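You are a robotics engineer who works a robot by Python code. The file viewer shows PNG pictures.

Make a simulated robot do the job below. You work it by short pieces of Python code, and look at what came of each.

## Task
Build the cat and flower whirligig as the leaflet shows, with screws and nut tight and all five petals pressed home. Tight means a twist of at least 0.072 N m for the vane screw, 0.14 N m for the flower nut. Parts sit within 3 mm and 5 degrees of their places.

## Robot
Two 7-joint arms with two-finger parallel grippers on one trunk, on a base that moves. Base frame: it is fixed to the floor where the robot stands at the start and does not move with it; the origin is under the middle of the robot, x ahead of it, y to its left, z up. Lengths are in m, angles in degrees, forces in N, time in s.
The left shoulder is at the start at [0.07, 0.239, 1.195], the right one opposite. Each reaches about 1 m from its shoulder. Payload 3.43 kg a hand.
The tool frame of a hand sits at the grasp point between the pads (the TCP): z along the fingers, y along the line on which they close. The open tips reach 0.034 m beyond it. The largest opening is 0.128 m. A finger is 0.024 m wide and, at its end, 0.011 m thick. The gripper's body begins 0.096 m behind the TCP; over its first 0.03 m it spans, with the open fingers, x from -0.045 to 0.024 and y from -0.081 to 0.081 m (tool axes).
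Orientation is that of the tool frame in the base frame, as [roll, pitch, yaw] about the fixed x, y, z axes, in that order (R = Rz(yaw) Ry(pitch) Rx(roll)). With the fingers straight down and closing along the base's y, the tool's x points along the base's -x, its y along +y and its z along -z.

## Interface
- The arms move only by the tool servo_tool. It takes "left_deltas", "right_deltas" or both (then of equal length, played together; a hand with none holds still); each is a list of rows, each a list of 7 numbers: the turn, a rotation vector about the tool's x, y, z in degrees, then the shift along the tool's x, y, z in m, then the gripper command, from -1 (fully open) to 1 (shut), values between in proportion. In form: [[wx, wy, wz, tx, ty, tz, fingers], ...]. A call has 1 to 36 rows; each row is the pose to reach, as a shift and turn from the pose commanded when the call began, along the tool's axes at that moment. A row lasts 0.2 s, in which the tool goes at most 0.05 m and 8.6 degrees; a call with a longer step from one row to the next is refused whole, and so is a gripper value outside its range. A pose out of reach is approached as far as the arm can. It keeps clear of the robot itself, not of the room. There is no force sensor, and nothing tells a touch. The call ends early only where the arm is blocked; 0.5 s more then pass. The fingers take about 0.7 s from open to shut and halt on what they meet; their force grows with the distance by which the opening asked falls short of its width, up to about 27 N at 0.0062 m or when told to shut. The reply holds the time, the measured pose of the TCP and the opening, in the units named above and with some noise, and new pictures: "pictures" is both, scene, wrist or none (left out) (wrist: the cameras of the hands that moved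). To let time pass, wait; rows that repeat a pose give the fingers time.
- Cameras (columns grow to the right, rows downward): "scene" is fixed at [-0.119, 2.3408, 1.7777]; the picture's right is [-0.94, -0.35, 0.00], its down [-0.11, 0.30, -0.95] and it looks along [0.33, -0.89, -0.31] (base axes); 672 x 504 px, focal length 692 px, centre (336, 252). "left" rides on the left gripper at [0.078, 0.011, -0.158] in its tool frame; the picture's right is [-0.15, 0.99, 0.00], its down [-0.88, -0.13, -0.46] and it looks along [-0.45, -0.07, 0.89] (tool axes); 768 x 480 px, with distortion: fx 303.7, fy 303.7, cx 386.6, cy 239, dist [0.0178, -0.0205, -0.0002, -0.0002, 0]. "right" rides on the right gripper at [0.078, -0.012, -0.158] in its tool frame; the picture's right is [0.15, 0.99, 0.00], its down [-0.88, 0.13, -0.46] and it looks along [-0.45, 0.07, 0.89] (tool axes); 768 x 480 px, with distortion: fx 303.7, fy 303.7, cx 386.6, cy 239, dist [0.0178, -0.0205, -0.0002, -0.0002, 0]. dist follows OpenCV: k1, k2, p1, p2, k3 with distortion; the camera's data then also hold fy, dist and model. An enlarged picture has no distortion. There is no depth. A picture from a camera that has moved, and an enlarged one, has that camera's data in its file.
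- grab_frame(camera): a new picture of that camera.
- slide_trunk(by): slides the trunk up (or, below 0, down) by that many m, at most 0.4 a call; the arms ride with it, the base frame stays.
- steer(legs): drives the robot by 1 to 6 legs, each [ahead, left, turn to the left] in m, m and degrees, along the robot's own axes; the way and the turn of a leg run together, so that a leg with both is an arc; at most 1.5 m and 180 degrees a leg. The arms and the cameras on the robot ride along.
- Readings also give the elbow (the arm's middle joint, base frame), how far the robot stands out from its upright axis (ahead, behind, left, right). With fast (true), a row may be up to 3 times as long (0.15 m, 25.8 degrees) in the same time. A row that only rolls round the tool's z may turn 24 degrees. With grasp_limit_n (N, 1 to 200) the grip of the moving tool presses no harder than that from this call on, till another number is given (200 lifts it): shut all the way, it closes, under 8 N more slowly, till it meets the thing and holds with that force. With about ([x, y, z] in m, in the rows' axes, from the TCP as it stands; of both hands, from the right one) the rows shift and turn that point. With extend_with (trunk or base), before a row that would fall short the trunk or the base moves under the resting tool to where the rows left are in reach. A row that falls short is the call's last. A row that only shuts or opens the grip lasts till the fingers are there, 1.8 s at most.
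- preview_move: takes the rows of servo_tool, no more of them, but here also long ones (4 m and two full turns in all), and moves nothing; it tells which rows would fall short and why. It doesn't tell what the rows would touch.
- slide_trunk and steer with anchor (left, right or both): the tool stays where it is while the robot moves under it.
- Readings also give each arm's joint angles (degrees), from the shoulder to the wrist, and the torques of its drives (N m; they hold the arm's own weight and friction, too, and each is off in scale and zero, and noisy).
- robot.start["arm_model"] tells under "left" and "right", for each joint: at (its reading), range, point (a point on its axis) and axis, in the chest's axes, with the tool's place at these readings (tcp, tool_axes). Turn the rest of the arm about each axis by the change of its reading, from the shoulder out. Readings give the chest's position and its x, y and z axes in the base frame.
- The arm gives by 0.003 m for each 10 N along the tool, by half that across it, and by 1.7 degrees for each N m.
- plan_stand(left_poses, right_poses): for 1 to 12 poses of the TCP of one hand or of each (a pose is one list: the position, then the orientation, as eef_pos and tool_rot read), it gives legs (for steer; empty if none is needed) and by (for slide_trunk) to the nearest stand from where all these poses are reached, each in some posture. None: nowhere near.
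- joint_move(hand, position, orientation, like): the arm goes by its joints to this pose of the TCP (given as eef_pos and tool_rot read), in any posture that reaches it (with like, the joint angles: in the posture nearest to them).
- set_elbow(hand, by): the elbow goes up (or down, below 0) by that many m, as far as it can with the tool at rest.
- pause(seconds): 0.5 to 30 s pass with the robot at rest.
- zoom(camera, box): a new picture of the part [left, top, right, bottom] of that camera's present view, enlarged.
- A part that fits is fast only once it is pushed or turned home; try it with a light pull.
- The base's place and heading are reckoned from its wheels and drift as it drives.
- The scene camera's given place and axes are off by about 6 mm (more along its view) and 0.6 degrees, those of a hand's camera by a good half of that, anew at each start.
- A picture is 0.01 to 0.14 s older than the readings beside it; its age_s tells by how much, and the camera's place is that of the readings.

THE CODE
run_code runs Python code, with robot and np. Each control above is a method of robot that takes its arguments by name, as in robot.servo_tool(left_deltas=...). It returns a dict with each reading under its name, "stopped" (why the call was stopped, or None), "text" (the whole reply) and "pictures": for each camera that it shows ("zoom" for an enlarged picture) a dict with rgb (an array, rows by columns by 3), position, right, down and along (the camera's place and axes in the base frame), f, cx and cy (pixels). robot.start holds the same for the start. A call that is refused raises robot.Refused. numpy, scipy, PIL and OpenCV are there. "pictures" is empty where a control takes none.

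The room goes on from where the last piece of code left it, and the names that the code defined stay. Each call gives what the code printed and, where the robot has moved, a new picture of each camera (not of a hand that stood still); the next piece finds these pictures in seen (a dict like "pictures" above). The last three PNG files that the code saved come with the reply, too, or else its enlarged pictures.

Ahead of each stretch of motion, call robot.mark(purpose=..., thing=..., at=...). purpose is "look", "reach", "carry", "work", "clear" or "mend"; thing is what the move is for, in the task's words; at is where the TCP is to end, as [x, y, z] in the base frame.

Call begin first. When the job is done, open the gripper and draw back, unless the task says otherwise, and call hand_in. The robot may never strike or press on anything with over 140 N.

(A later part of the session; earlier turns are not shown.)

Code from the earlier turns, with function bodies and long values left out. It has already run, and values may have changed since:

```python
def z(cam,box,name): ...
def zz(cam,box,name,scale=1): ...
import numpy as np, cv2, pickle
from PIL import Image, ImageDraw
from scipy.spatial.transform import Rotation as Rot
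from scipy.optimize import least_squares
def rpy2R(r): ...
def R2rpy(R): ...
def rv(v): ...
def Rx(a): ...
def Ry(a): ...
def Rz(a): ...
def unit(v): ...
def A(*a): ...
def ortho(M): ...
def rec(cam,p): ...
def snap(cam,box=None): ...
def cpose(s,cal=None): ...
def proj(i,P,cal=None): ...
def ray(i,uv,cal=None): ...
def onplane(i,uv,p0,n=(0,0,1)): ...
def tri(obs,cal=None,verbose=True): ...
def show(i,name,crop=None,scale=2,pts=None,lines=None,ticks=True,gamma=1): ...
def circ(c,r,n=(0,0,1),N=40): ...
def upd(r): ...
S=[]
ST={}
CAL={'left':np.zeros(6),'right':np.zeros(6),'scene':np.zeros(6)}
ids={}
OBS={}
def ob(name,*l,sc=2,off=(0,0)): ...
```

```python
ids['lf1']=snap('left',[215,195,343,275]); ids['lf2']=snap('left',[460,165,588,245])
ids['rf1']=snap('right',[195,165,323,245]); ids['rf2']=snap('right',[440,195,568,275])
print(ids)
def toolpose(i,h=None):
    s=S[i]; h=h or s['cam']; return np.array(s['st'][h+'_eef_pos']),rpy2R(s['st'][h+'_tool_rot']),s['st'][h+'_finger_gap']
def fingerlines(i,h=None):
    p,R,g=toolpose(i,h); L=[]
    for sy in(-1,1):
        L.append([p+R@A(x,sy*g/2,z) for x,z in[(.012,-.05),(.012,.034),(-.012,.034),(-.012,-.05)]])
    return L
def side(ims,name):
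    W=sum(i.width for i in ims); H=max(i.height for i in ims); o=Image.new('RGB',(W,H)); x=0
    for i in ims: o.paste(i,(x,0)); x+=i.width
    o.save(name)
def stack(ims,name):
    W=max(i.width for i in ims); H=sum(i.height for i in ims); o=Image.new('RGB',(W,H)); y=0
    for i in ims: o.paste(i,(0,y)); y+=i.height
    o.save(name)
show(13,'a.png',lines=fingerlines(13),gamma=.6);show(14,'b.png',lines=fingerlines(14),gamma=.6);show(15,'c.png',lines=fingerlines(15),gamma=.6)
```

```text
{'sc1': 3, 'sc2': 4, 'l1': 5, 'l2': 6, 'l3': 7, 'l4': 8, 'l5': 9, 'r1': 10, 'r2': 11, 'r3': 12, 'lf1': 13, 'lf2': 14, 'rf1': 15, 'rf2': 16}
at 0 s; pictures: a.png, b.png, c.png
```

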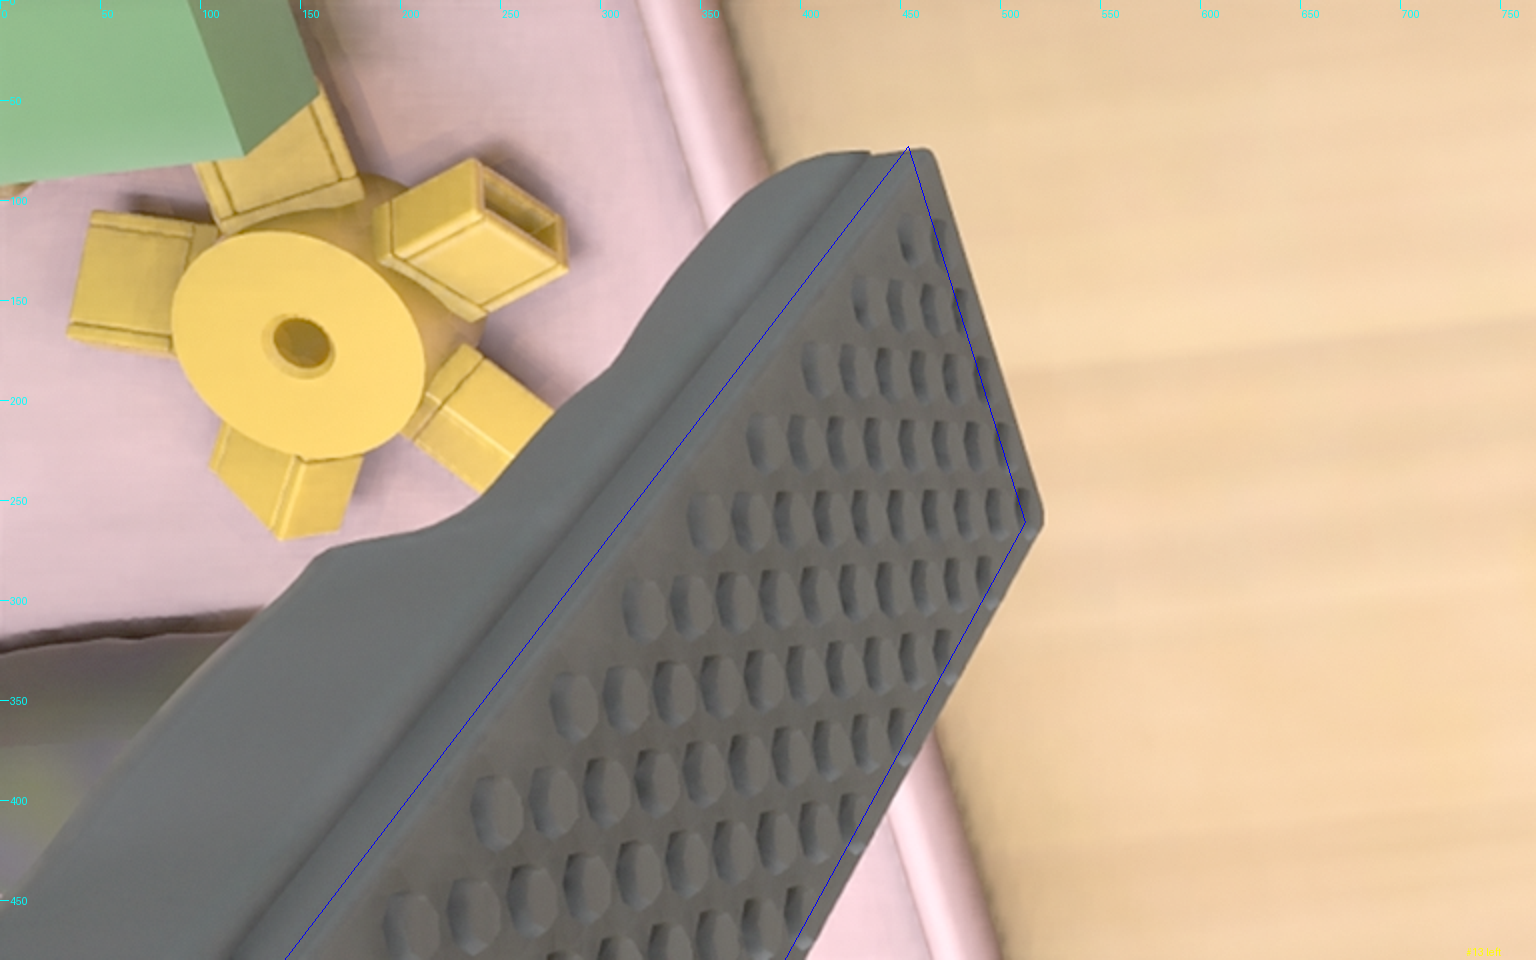

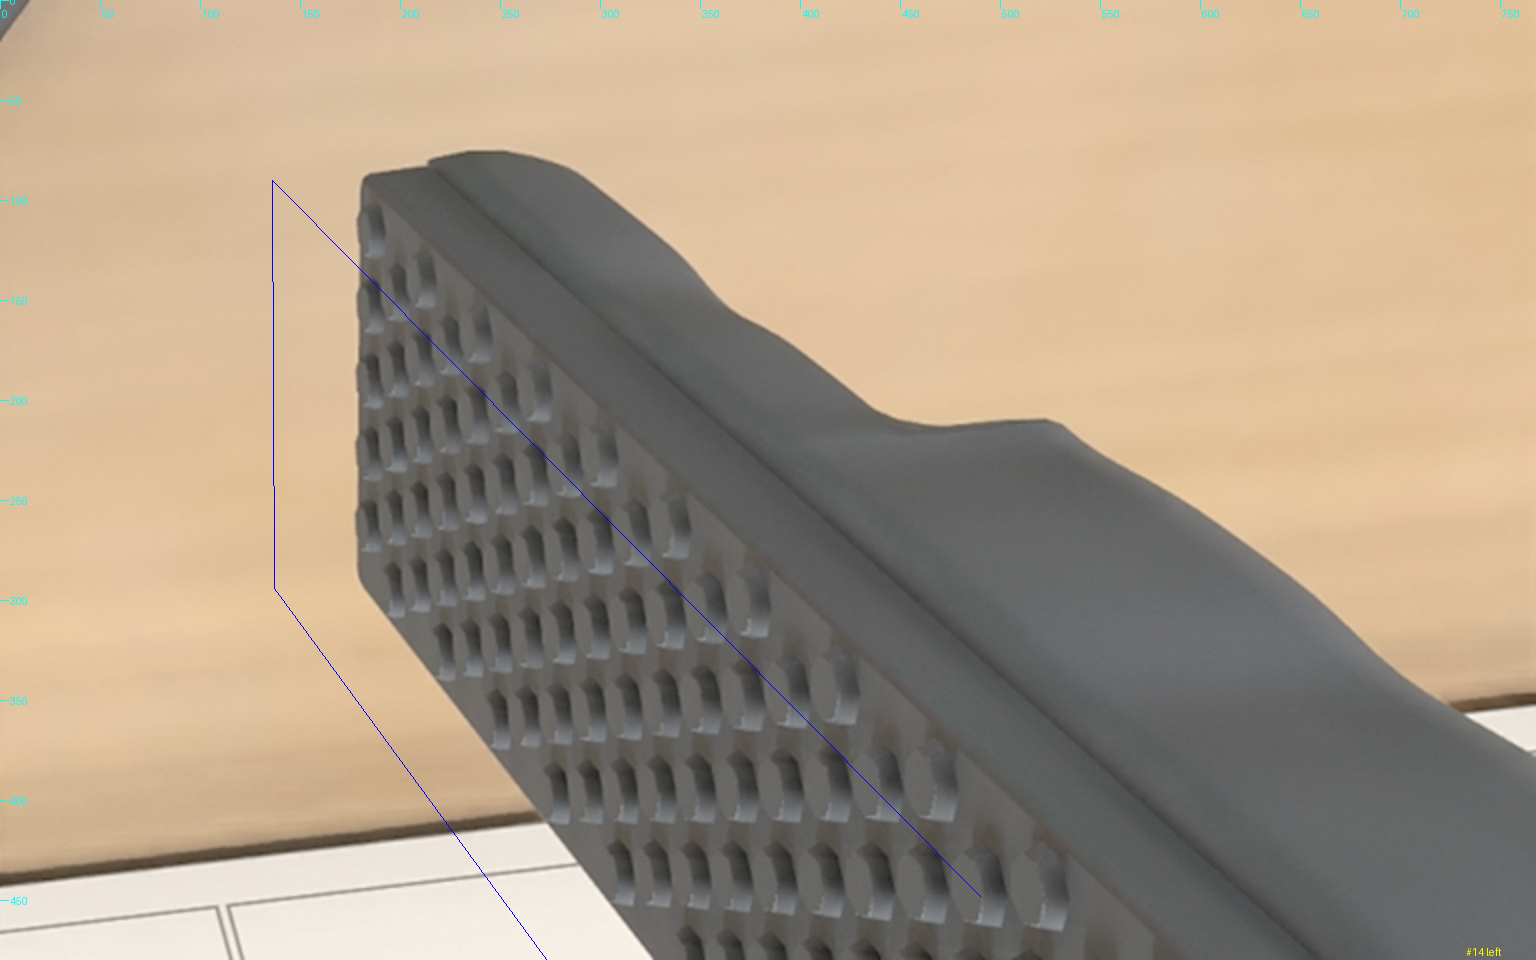

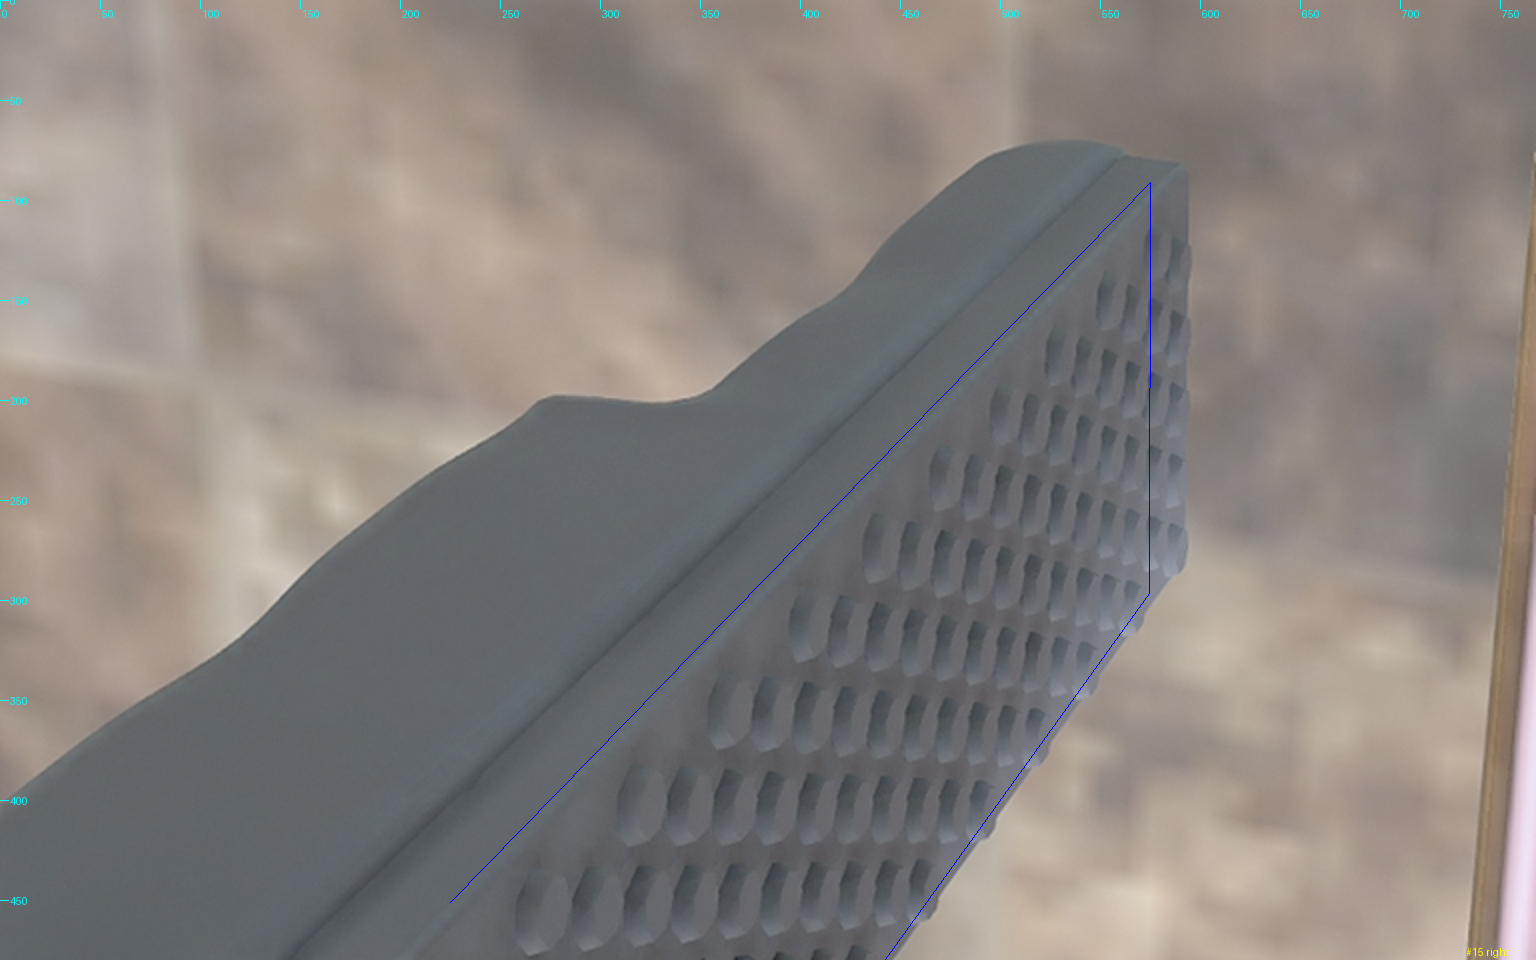

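```python
ids['lb1']=snap('left',[150,320,278,400]); ids['lb2']=snap('left',[505,290,645,370])
ids['rb1']=snap('right',[168,275,296,355]); ids['rb2']=snap('right',[505,310,633,390])
show(16,'a.png',lines=fingerlines(16),gamma=.6)
stack([show(17,None,gamma=.45,crop=[0,100,768,340]),show(18,None,gamma=.45,crop=[0,100,768,340])],'b.png')
stack([show(19,None,gamma=.45,crop=[0,100,768,340]),show(20,None,gamma=.45,crop=[0,100,768,340])],'c.png')
```

```text
at 0 s; pictures: a.png, b.png, c.png
```

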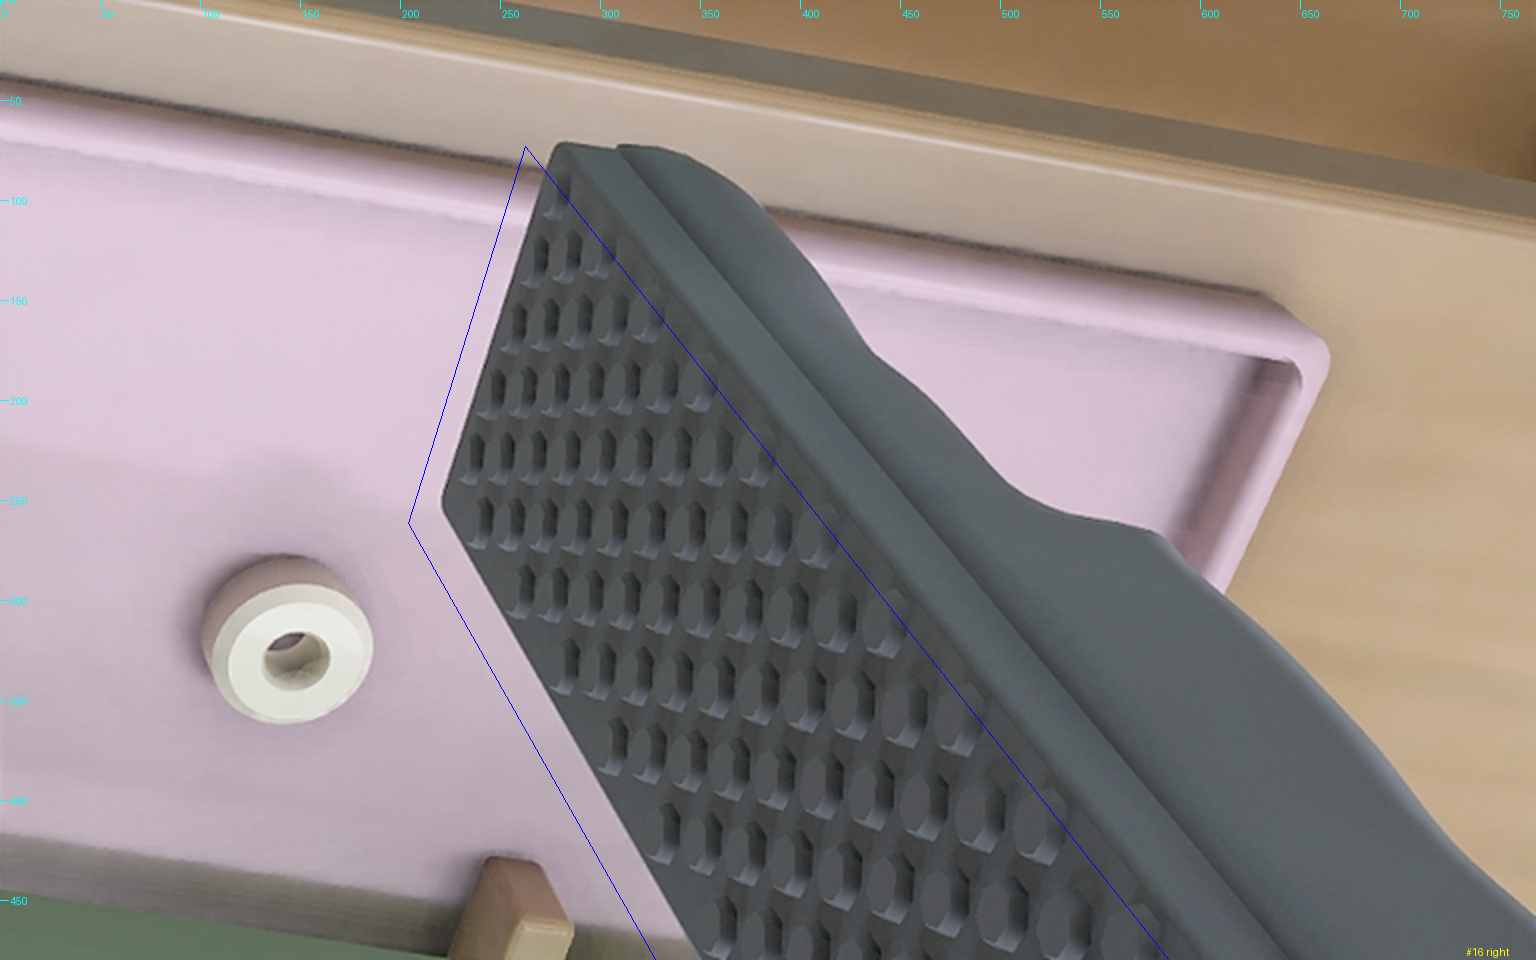

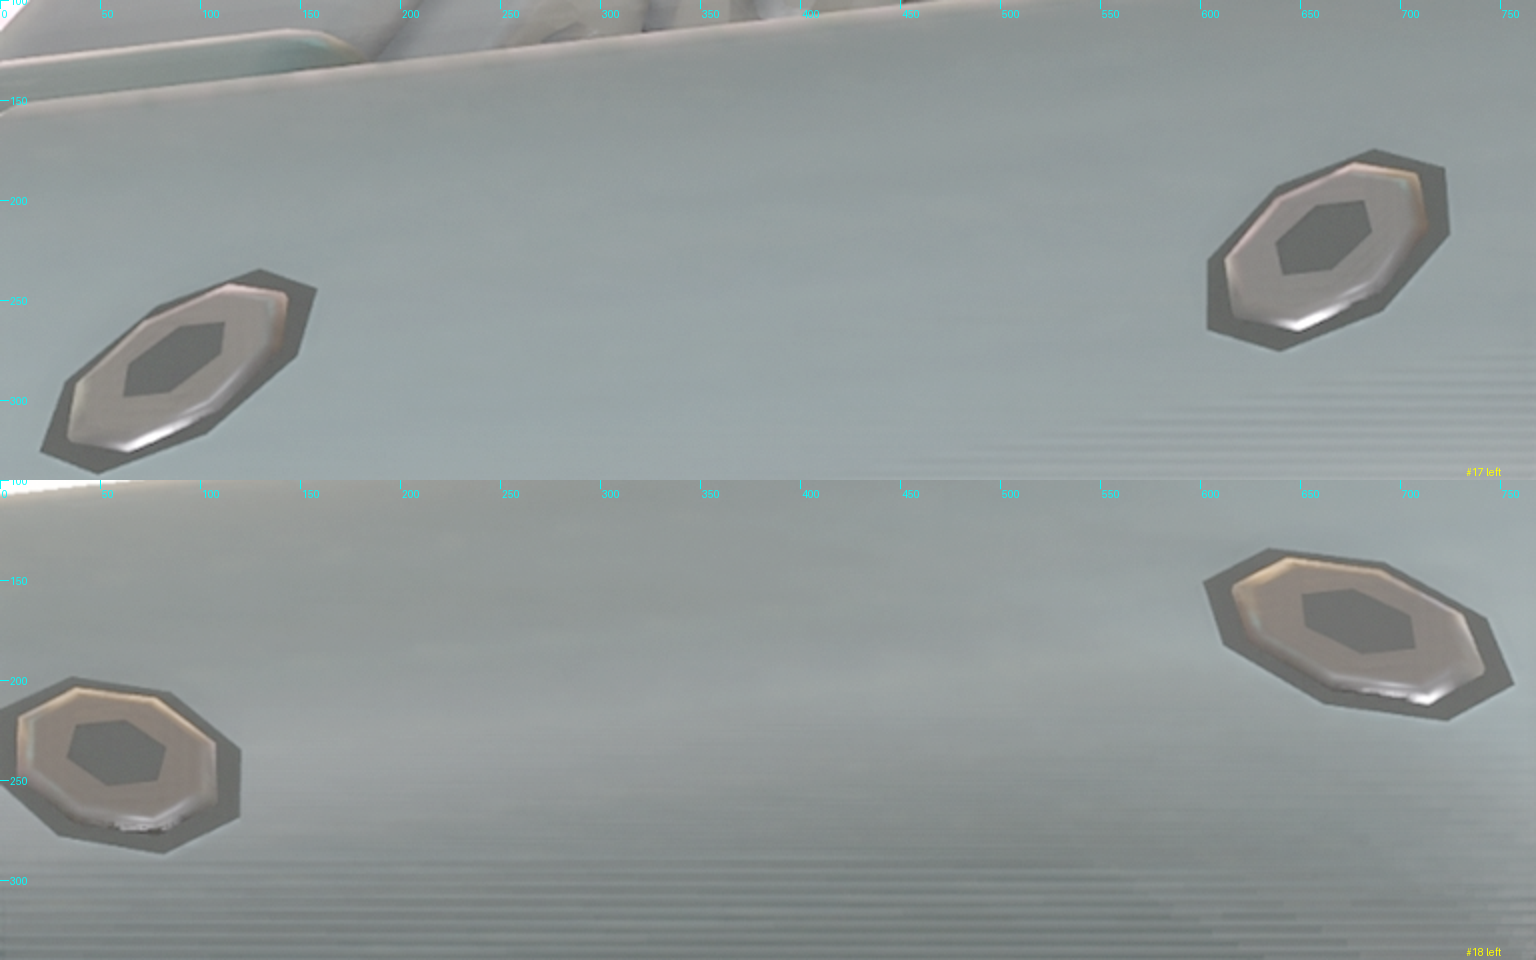

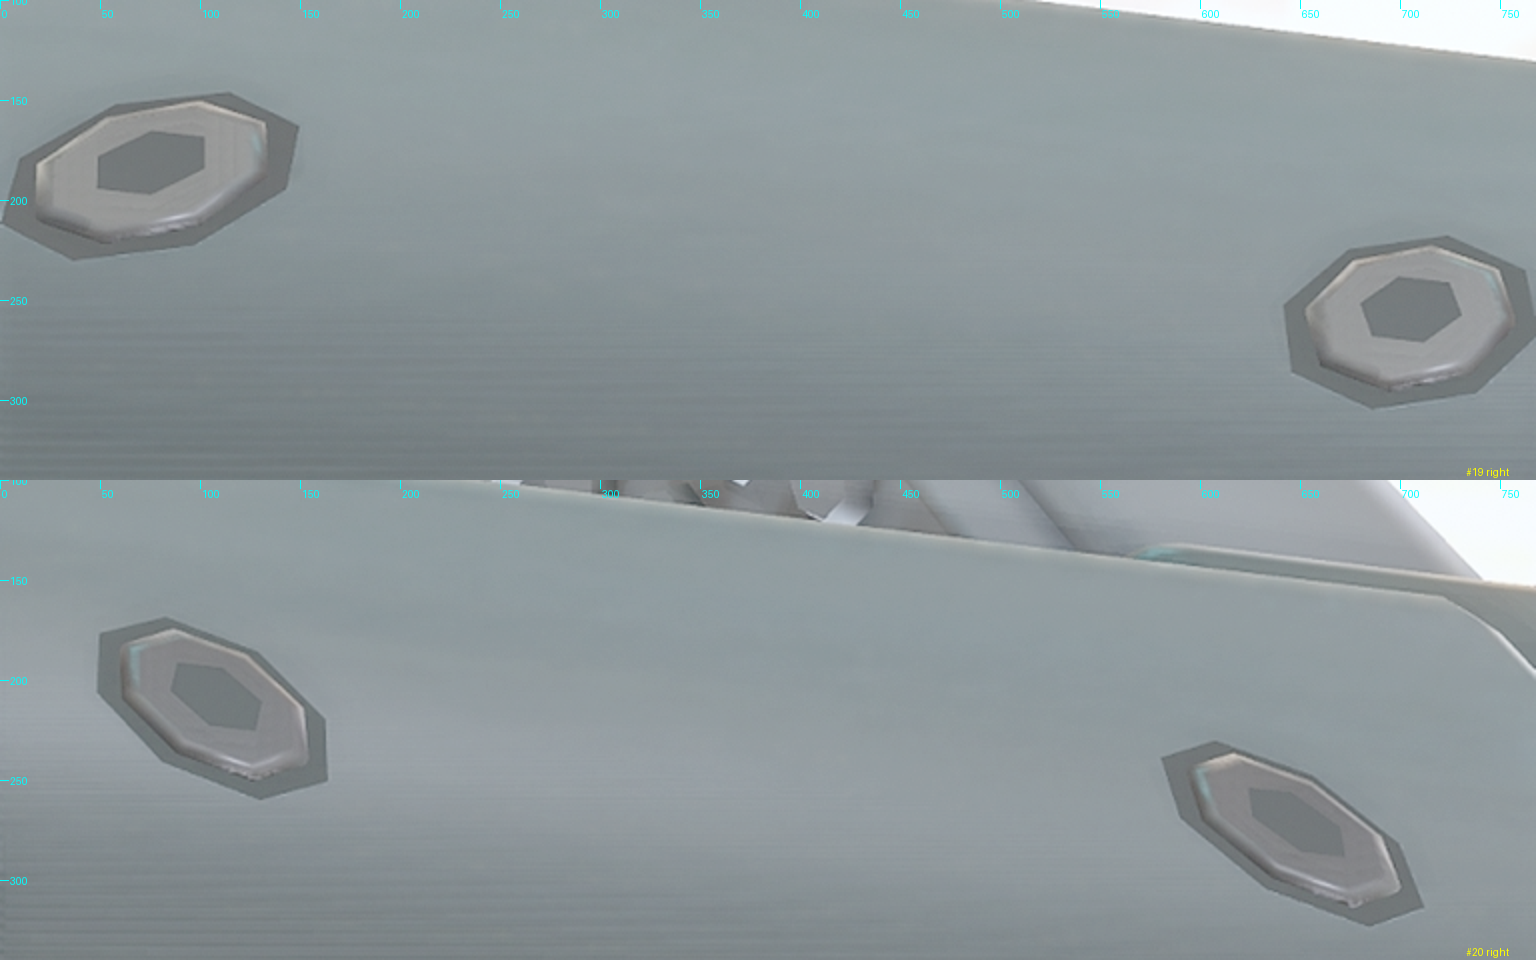

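```python
def camtool(i):
    s=S[i]; p,R,g=toolpose(i); return R.T@(s['pos']-p), R.T@s['R']
for i in(1,2): print(*camtool(i),sep='\n')
CT={'left':camtool(1),'right':camtool(2)}
TOBS=[] # (image, uv, kind, sy, sx)
for i,u,v,sy,sx in[(13,931,146,-1,1),(13,1047,522,-1,-1),(14,362,173,1,1),(14,358,580,1,-1),(15,1187,164,-1,1),(15,1186,573,-1,-1),(16,557,140,1,1),(16,439,507,1,-1)]:
    TOBS.append((i,(u/2,v/2),'tip',sy,sx))
for i,u,v,k,sy in[(17,87,279.5,'o',-1),(17,661.5,219,'i',-1),(18,58,236,'i',1),(18,679,170.5,'o',1),(19,75.5,181,'o',-1),(19,705.5,254.5,'i',-1),(20,108,208,'i',1),(20,648,271,'o',1)]:
    TOBS.append((i,(u,v),k,sy,0))
def toolview(i):
    s=dict(S[i]); s['pos'],s['R']=CT[s['cam']]; return s
CONS=[lambda P:(P['pin'][:2]-P['post'][:2])/0.0002]
CONS.append(lambda P:np.array([P[k][2]-P['bh1'][2] for k in['bh0','bh2','bFn','bFf','bTn','bTf']])/0.0003)
CONS.append(lambda P:np.array([P[k][2]-P['blkA'][2] for k in['blkB','blkC','blkD']])/0.0003)
def stopkey(i):
    s=S[i]; return (s['cam'],)+tuple(np.round(s['pos'],4))
def BA(names=None,apply=True,sp=0.0003,sr=0.06,verbose=True):
    names=[k for k in (names or OBS) if len({stopkey(i) for i,_ in OBS[k]})>1]
    keys=sorted({stopkey(i) for k in names for i,_ in OBS[k] if S[i]['cam']!='scene'})
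    cams=['left','right','scene']
    x0=np.r_[np.concatenate([CAL[c] for c in cams]),[.012,0,.034,.025,-.1,.02,.04],np.zeros(6*len(keys)),np.concatenate([tri(OBS[k],verbose=False) for k in names])]
    def un(x):
        cal={c:x[6*j:6*j+6] for j,c in enumerate(cams)}; g=x[18:25]
        e={k:x[25+6*j:31+6*j] for j,k in enumerate(keys)}
        P={k:x[25+6*len(keys)+3*j:][:3] for j,k in enumerate(names)}
        return cal,g,e,P
    def f(x,detail=False):
        cal,g,e,P=un(x); r=[]; det=[]
        for c in cams: r.append(cal[c]/(A(.006,.006,.012,.6,.6,.6) if c=='scene' else A(.002,.002,.004,.3,.3,.3)))
        r.append((g[:3]-A(.012,0,.034))/A(.0005,.0007,.0005))
        for k in keys: r.append(e[k]/A(sp,sp,sp,sr,sr,sr))
        for i,uv,kind,sy,sx in TOBS:
            gap=S[i]['st'][S[i]['cam']+'_finger_gap']
            X=A(sx*g[0],sy*(gap/2+g[1]),g[2]) if kind=='tip' else A(g[3],sy*(g[5] if kind=='i' else g[6]),g[4])
            d=proj(toolview(i),X,cal)-uv; r.append(d/(1.5 if kind=='tip' else 1.0)); det.append((kind,i,d))
        for k in names:
            for i,uv in OBS[k]:
                c=S[i]['cam']; cc={c:cal[c]+(e[stopkey(i)] if c!='scene' else 0)}
                d=proj(i,P[k],cc)-uv; r.append(d/1.0); det.append((k,i,d))
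        for c in CONS:
            try: r.append(np.atleast_1d(c(P)))
            except KeyError: pass
        return det if detail else np.concatenate(r)
    res=least_squares(f,x0,x_scale='jac',loss='soft_l1',f_scale=2)
    cal,g,e,P=un(res.x)
    cov=np.linalg.inv(res.jac.T@res.jac); sd=np.sqrt(np.diag(cov))
    if verbose:
        print('cost',res.cost,'n',len(res.fun))
        for j,c in enumerate(cams): print(c,cal[c][:3]*1000,cal[c][3:],'sd',sd[6*j:6*j+3]*1000,sd[6*j+3:6*j+6])
        print('g',g)
        for k in keys: print(k[0],np.array(k[1:]),e[k][:3]*1000,e[k][3:])
        for k,i,d in f(res.x,True):
            if np.linalg.norm(d)>2.5: print('big',k,i,d)
        for j,k in enumerate(names): print(k,P[k],'sd',np.round(1000*sd[25+6*len(keys)+3*j:][:3],1))
    if apply:
        for c in cams: CAL[c]=cal[c].copy()
        PT.update(P)
    return P
PT={}
BA();
```

```text
[ 0.0765  0.0107 -0.1582]
[[-0.1464 -0.8798 -0.4523]
 [ 0.9892 -0.1306 -0.0661]
 [-0.0009 -0.4571  0.8894]]
[ 0.0759 -0.0119 -0.1576]
[[ 0.1456 -0.8807 -0.4508]
 [ 0.9893  0.1283  0.0688]
 [-0.0027 -0.456   0.89  ]]
cost 15.16599075805433 n 190
left [-2.1161 -0.6693  4.056 ] [-0.1416 -0.1994 -0.0765] sd [0.1664 0.5265 1.7805] [0.1352 0.0476 0.0303]
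right [-0.8228  0.5819 -1.5402] [-0.148  -0.2479 -0.3386] sd [0.2298 0.5325 1.8224] [0.1314 0.0594 0.0299]
scene [5.2795 2.6718 3.0173] [0.1146 0.1066 0.3911] sd [3.6898 3.708  8.0993] [0.0819 0.0856 0.2272]
g [ 0.0118  0.0004  0.0339  0.0236 -0.104   0.0291  0.0531]
left [0.5775 0.2384 1.2891] [ 0.011 -0.108  0.085] [0.0529 0.0389 0.078 ]
right [ 0.3864 -0.2534  1.3505] [-0.024   0.1172 -0.0885] [-0.0563 -0.006  -0.0036]
big tip 15 [-1.1759 -3.6727]
pin [0.6447 0.2645 1.0541] sd [0.8 0.5 1.8]
post [0.6447 0.2645 1.0089] sd [0.8 0.5 1.9]
bh0 [ 0.6805 -0.1562  0.905 ] sd [1.  0.5 1.8]
bh1 [ 0.6819 -0.1114  0.9049] sd [1.  0.5 1.8]
bh2 [ 0.6829 -0.0745  0.9048] sd [1.  0.5 1.8]
spacer [ 0.6296 -0.0785  0.8769] sd [1.  0.5 1.8]
hub [ 0.7266 -0.0012  0.8848] sd [1.  0.5 1.9]
blkA [ 0.7262 -0.3117  0.8741] sd [1.1 0.7 1.9]
blkB [ 0.7286 -0.2324  0.8742] sd [1.1 0.6 1.9]
blkC [ 0.7579 -0.2333  0.8741] sd [1.1 0.7 1.9]
blkD [ 0.7557 -0.3128  0.8742] sd [1.2 0.8 2. ]
bFn [ 0.667  -0.2557  0.9049] sd [1.  0.6 1.8]
bFf [ 0.6886 -0.2562  0.905 ] sd [1.  0.6 1.8]
bTn [0.6744 0.0137 0.9049] sd [1.  0.5 1.8]
bTf [0.6962 0.013  0.9049] sd [0.9 0.4 1.8]
bTnb [0.6745 0.0138 0.8853] sd [1.  0.7 2.1]
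bFnb [ 0.6668 -0.2554  0.8854] sd [1.1 0.6 1.9]
s1 [ 0.7415 -0.2927  0.8815] sd [1.1 0.7 2. ]
s2 [ 0.7426 -0.2528  0.8813] sd [1.1 0.7 1.9]
sdtip [ 0.7752 -0.2045  0.8713] sd [1.1 0.6 2. ]
at 0 s; pictures: none, as the robot has not moved
```

```python
def P2(i,u,v,z): return onplane(i,(u/2,v/2),z)
print('blk bottom',tri([(5,(1093/2,586/2)),(10,(627/2,549/2))]))
print('stand dia', np.linalg.norm(P2(4,272,812,.87)-P2(4,791,808,.87)))
zt=0.8645
for n,(u,v) in dict(p1=(167,656),p2=(263,584),p5=(520,391),catc=(412,672),trayNL=(1203,842),).items(): print(n,P2(3,u,v,zt))
print('nut',P2(3,564,455,zt), np.linalg.norm(P2(3,512,455,zt)-P2(3,616,455,zt)))
print('spacer dia',np.linalg.norm(P2(3,1074,660,zt)-P2(3,1147,660,zt)))
print('sd handle end',P2(3,585,635,zt+.014),np.linalg.norm(P2(3,540,635,zt+.014)-P2(3,642,635,zt+.014)))
for n,(u,v) in dict(h1=(526,510),h2=(482,543),c1=(504,492),c2=(582,502),c3=(412,639),c4=(331,628)).items(): print('cat',n,P2(3,u,v,zt+.016))
print('table corner',onplane(2,(325,170),.86),onplane(1,(765,15),.86))
print('leaflet bottom',onplane(1,(421,243),.862),onplane(1,(700,211),.862))
for uv in [(188,257),(252,220),(290,297),(237,343)]: print(ray(0,uv))
print('base front',onplane(2,(470,63),0.05))
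r=robot.preview_move(right_deltas=[[0,0,0,0,0,0.1,-1]]); print(r)
show(9,'a.png')
i=snap('left',[400,200,768,430]); show(i,'b.png')
```

```text
[ 0.7286 -0.2329  0.866 ] miss mm [1.02 1.02]
blk bottom [ 0.7286 -0.2329  0.866 ]
stand dia 0.14787701431823333
p1 [0.9236 0.009  0.8645]
p2 [ 0.922  -0.067   0.8645]
p5 [ 0.9175 -0.2905  0.8645]
catc [ 0.8425 -0.0029  0.8645]
trayNL [0.5564 0.0602 0.8645]
nut [ 0.8764 -0.2276  0.8645] 0.036301335294413824
spacer dia 0.02365465572985324
sd handle end [ 0.7881 -0.0178  0.8785] 0.03289315871096957
cat h1 [ 0.8497 -0.1234  0.8805]
cat h2 [ 0.8511 -0.0867  0.8805]
cat c1 [ 0.8637 -0.1387  0.8805]
cat c2 [ 0.8349 -0.1374  0.8805]
cat c3 [0.8373 0.0092 0.8805]
cat c4 [0.866  0.008  0.8805]
table corner [ 0.5266 -0.3364  0.86  ] [0.5592 0.6989 0.86  ]
leaflet bottom [0.8086 0.2552 0.862 ] [0.8142 0.6735 0.862 ]
(array([-0.1233,  2.3371,  1.7742]), array([ 0.5158, -0.7982, -0.3113]))
(array([-0.1233,  2.3371,  1.7742]), array([ 0.4423, -0.8565, -0.2659]))
(array([-0.1233,  2.3371,  1.7742]), array([ 0.3815, -0.846 , -0.3724]))
(array([-0.1233,  2.3371,  1.7742]), array([ 0.4401, -0.789 , -0.4287]))
base front [0.2779 0.0369 0.05  ]
{'stopped': None, 'text': 'every row is in reach', 'every row is in reach': '', 'pictures': {}}
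at 0 s; pictures: scene, a.png, b.png
```

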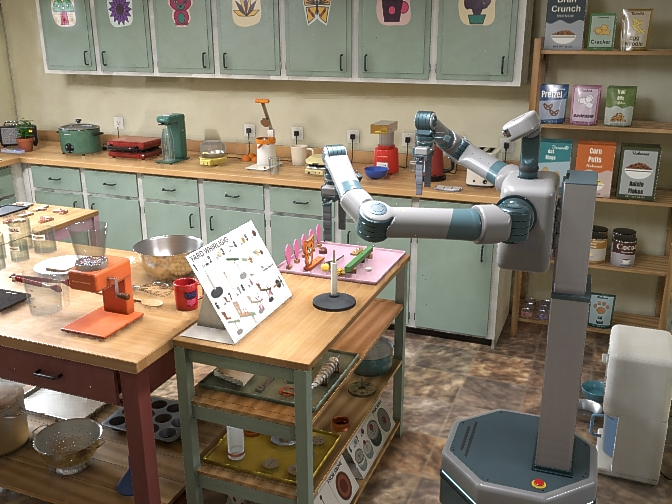

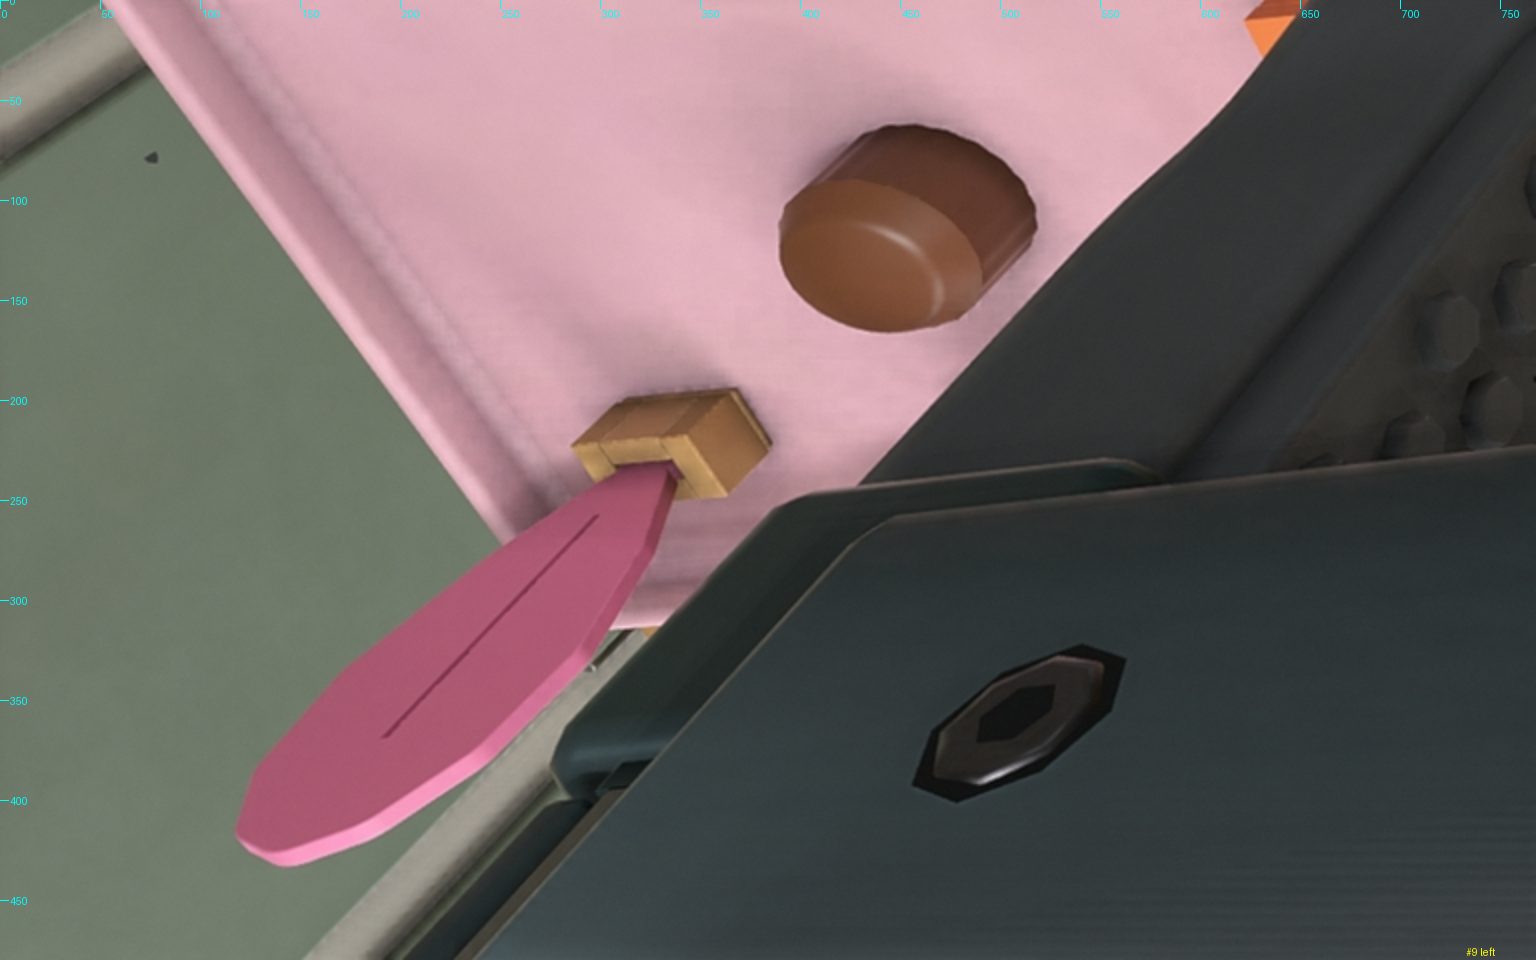

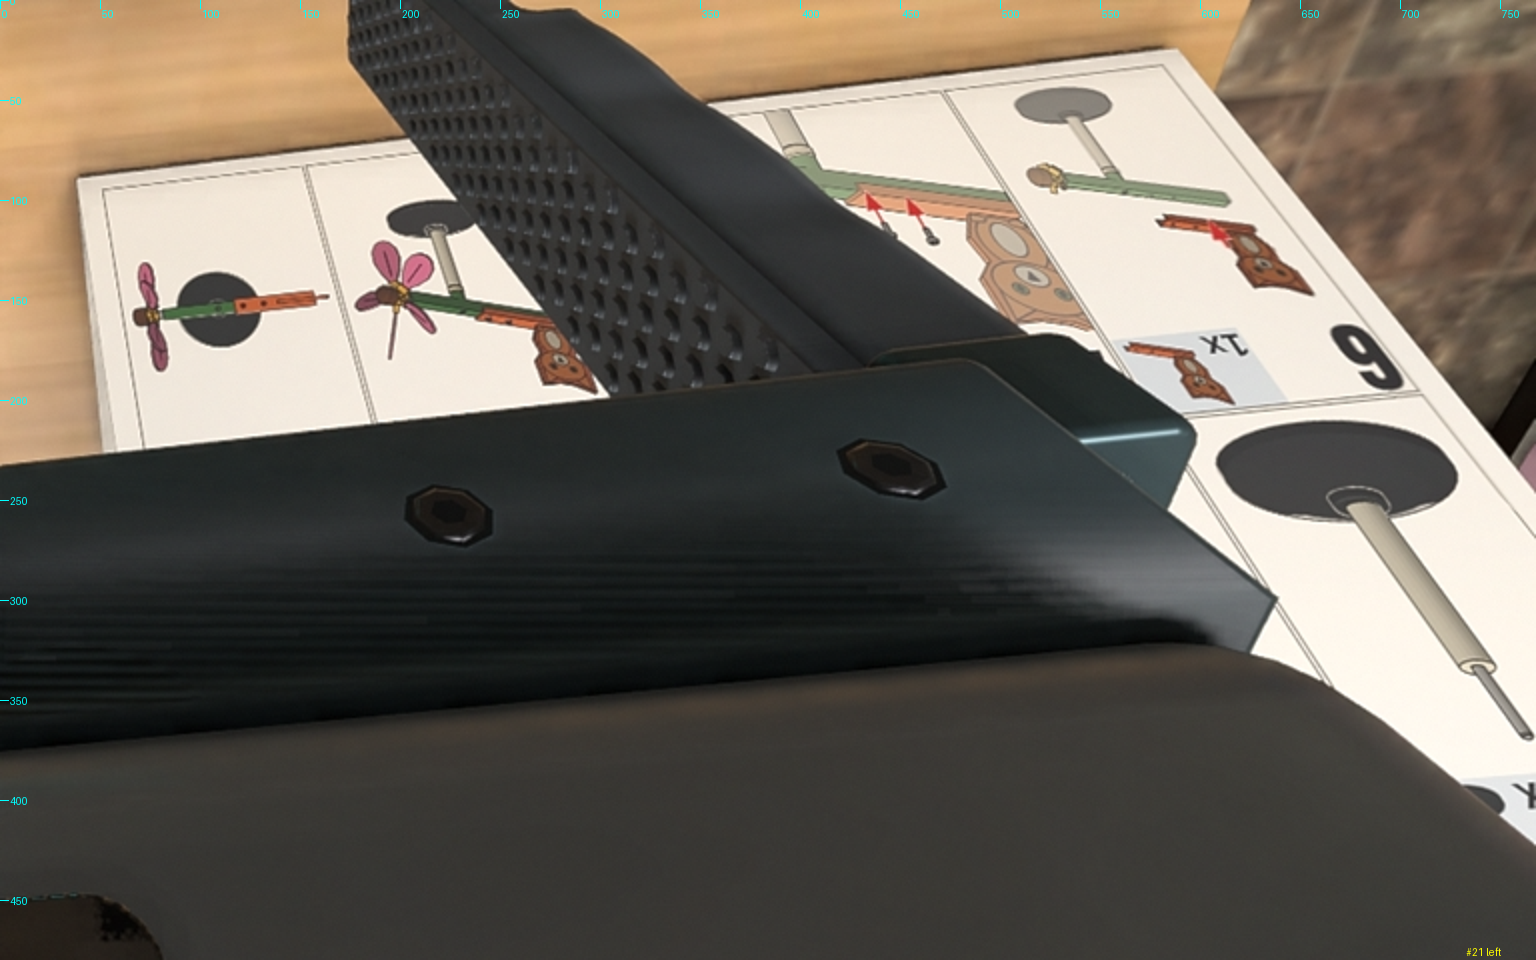

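```python
AM=robot.start['arm_model']
def fk(h,q,full=False):
    m=AM[h]; R=np.eye(3); t=np.zeros(3); pts=[]; axs=[]
    for j in range(7):
        a=unit(m['axis'][j]); p=np.array(m['point'][j])
        pts.append(R@p+t); axs.append(R@a)
        Rj=rv(a*(q[j]-m['at'][j]))
        t=R@(p-Rj@p)+t; R=R@Rj
    P=R@np.array(m['tcp'])+t; Rt=R@ortho(np.array(m['tool_axes']).T)
    return (P,Rt,np.array(pts),np.array(axs)) if full else (P,Rt)
def chest(): return np.array(ST['chest position']),ortho(np.array(ST['chest axes']).T)
def ik(h,P,R,q0,c=None,wq=0.0002,margin=3):
    cp,cR=chest() if c is None else (np.array(c,float),np.eye(3))
    Pl=cR.T@(np.array(P)-cp); Rl=cR.T@R
    lo=np.array(AM[h]['range'])[:,0]+margin; hi=np.array(AM[h]['range'])[:,1]-margin
    q0=np.clip(np.array(q0,float),lo+.1,hi-.1)
    def f(q):
        p,r=fk(h,q); return np.r_[(p-Pl)*10,Rot.from_matrix(r@Rl.T).as_rotvec()*2,wq*(q-q0)]
    s=least_squares(f,q0,bounds=(lo,hi),max_nfev=60)
    p,r,pts,_=fk(h,s.x,True)
    return s.x,np.linalg.norm(p-Pl),np.degrees(Rot.from_matrix(r@Rl.T).magnitude()),cR@pts[3]+cp
def frame(z,x):
    z=unit(z); x=np.array(x,float); x=unit(x-z*(x@z)); return np.array([x,np.cross(z,x),z]).T
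def down(a): # fingers down, camera side (tool x) toward azimuth a
    return frame([0,0,-1],[np.cos(np.radians(a)),np.sin(np.radians(a)),0])
q0={h:np.array(ST[h+'_joint angles']) for h in('left','right')}
keyR=[('spacer',[.63,-.078,.90],down(180)),('pin',[.645,.2645,1.10],down(180)),('hub',[.727,0,.90],down(180)),('hubin',[.645,.11,1.05],frame([0,1,0],[0,0,1])),('hubin2',[.645,.11,1.05],frame([0,1,0],[-1,0,0])),
('nut',[.876,-.228,.90],down(180)),('cat',[.85,-.03,.98],down(-90)),('catup',[.85,-.03,1.2],down(-90)),('catin',[.645,.39,1.18],down(-90)),('scr',[.742,-.29,.91],down(180)),('scrin',[.645,.346,1.11],down(180)),
('p5',[.92,-.29,.97],down(90)),('p5b',[.92,-.29,.97],down(-90)),('p1',[.92,.01,.97],down(-90)),('pin',[.645,.15,1.2],down(180))]
keyL=[('beam',[.68,-.13,.91],down(90)),('beam-',[.68,-.13,.91],down(-90)),('beamin',[.645,.29,1.12],down(90)),('beamin-',[.645,.29,1.12],down(-90)),('tail',[.645,.44,1.04],frame([0,-1,0],[0,0,1])),('side',[.63,.23,1.05],frame([1,-1,0],[-1,-1,0]))]
for c in ([.15,.08,1.26],[.15,.08,1.32]):
    print(c)
    for h,K in(('right',keyR),('left',keyL)):
        for n,P,R in K:
            q,ep,er,el=ik(h,P,R,q0[h],c); print(' ',h[0],n.ljust(8),np.round(q),'%.3f %.1f'%(ep,er),np.round(el,2))
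```

```text
[0.15, 0.08, 1.26]
  r spacer   [  70.   39.  -86.  121. -108.   91.  -99.] 0.000 0.0 [ 0.55 -0.41  1.14]
  r pin      [ 94.  -8. -83.  86. -87.  97. -86.] 0.000 0.0 [ 0.63 -0.07  1.29]
  r hub      [  74.   25.  -88.   99. -104.   88. -106.] 0.000 0.0 [ 0.6  -0.31  1.16]
  r hubin    [ 45.  40. -65. 114. -45.  27. -75.] 0.000 0.0 [ 0.47 -0.41  1.03]
  r hubin2   [  29.   30.  -39.  114.  -70.   45. -146.] 0.000 0.0 [ 0.42 -0.35  0.94]
  r nut      [  78.   35.  -87.   67.  -98.   83. -148.] 0.000 0.0 [ 0.58 -0.38  1.18]
  r cat      [ 116.   12. -144.  101.  -98.   37. -169.] 0.031 24.1 [ 0.61 -0.23  1.43]
  r catup    [ 117.   24. -107.  101.  -90.   77. -169.] 0.052 34.1 [ 0.58 -0.31  1.44]
  r catin    [ 102.  -20.  -80.   72.  -86.   93. -169.] 0.024 11.1 [0.6  0.02 1.35]
  r scr      [  74.   55.  -84.   98. -100.   84. -137.] 0.000 0.0 [ 0.48 -0.49  1.19]
  r scrin    [ 96. -19. -84.  69. -86.  96. -91.] 0.000 0.0 [0.61 0.01 1.31]
  r p5       [ 83.  33. -85.  51. -95.  88. -72.] 0.000 0.0 [ 0.59 -0.36  1.22]
  r p5b      [ 110.   37. -144.   97. -124.   39. -169.] 0.047 38.9 [ 0.56 -0.4   1.36]
  r p1       [ 112.    6. -144.   90.  -98.   34. -169.] 0.037 29.3 [ 0.62 -0.19  1.4 ]
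  r pin      [101.   7. -76.  97. -77. 103. -86.] 0.000 0.0 [ 0.63 -0.18  1.35]
  l beam     [ 75. -12. -89.  73.  75. -90.  -6.] 0.000 0.0 [0.61 0.2  1.16]
  l beam-    [  63.  -14.  -72.   73.   57. -103.  168.] 0.000 0.0 [0.58 0.19 1.09]
  l beamin   [  82.   43.  -64.  121.   96. -111.  -12.] 0.000 0.0 [0.55 0.59 1.23]
  l beamin-  [  89.   45.  -72.  121.   98. -105.  167.] 0.000 0.0 [0.54 0.6  1.26]
  l tail     [ 24.  67. -35.  88. 161. -79.  81.] 0.000 0.0 [0.31 0.71 1.1 ]
  l side     [ -6.   8.  11. 140.  68. -61.  54.] 0.000 0.0 [0.2  0.38 0.84]
[0.15, 0.08, 1.32]
  r spacer   [  65.   39.  -89.  117. -114.   86. -101.] 0.000 0.0 [ 0.54 -0.4   1.17]
  r pin      [ 88.  -7. -86.  87. -92.  94. -86.] 0.000 0.0 [ 0.64 -0.07  1.31]
  r hub      [  70.   25.  -90.   95. -109.   83. -108.] 0.000 0.0 [ 0.59 -0.31  1.19]
  r hubin    [ 38.  38. -61. 108. -45.  32. -83.] 0.000 0.0 [ 0.45 -0.4   1.05]
  r hubin2   [  24.   28.  -38.  108.  -68.   48. -157.] 0.000 0.0 [ 0.39 -0.34  0.98]
  r nut      [  73.   33.  -88.   62.  -99.   77. -150.] 0.000 0.0 [ 0.58 -0.36  1.22]
  r cat      [ 110.   11. -144.   98. -102.   36. -169.] 0.028 22.2 [ 0.62 -0.22  1.44]
  r catup    [ 133.   13. -143.  107.  -90.   39. -169.] 0.041 31.8 [ 0.54 -0.23  1.59]
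  r catin    [  99.  -20.  -85.   73.  -88.   89. -169.] 0.021 10.0 [0.6  0.02 1.38]
  r scr      [  69.   54.  -87.   95. -103.   78. -138.] 0.000 0.0 [ 0.48 -0.49  1.23]
  r scrin    [ 91. -19. -87.  71. -90.  93. -90.] 0.000 0.0 [0.61 0.01 1.33]
  r p5       [ 79.  31. -85.  48. -96.  83. -73.] 0.000 0.0 [ 0.59 -0.35  1.25]
  r p5b      [ 104.   36. -144.   93. -128.   35. -169.] 0.042 36.7 [ 0.57 -0.4   1.38]
  r p1       [ 106.    6. -144.   86. -102.   33. -169.] 0.036 27.7 [ 0.63 -0.18  1.41]
  r pin      [ 95.   7. -79. 101. -82. 101. -85.] 0.000 0.0 [ 0.64 -0.18  1.37]
  l beam     [ 71. -12. -92.  69.  72. -85.  -8.] 0.000 0.0 [0.6  0.2  1.19]
  l beam-    [ 58. -14. -74.  69.  52. -99. 165.] 0.000 0.0 [0.57 0.19 1.12]
  l beamin   [  79.   45.  -69.  123.   90. -105.  -13.] 0.000 0.0 [0.54 0.6  1.27]
  l beamin-  [  79.   45.  -70.  123.   90. -105.  167.] 0.000 0.0 [0.54 0.6  1.27]
  l tail     [ 25.  64. -42.  81. 161. -81.  73.] 0.000 0.0 [0.32 0.7  1.15]
  l side     [ 28.  64. -72. 133. 111.  26.  26.] 0.000 0.0 [0.32 0.69 1.14]
at 0 s; pictures: none, as the robot has not moved
```

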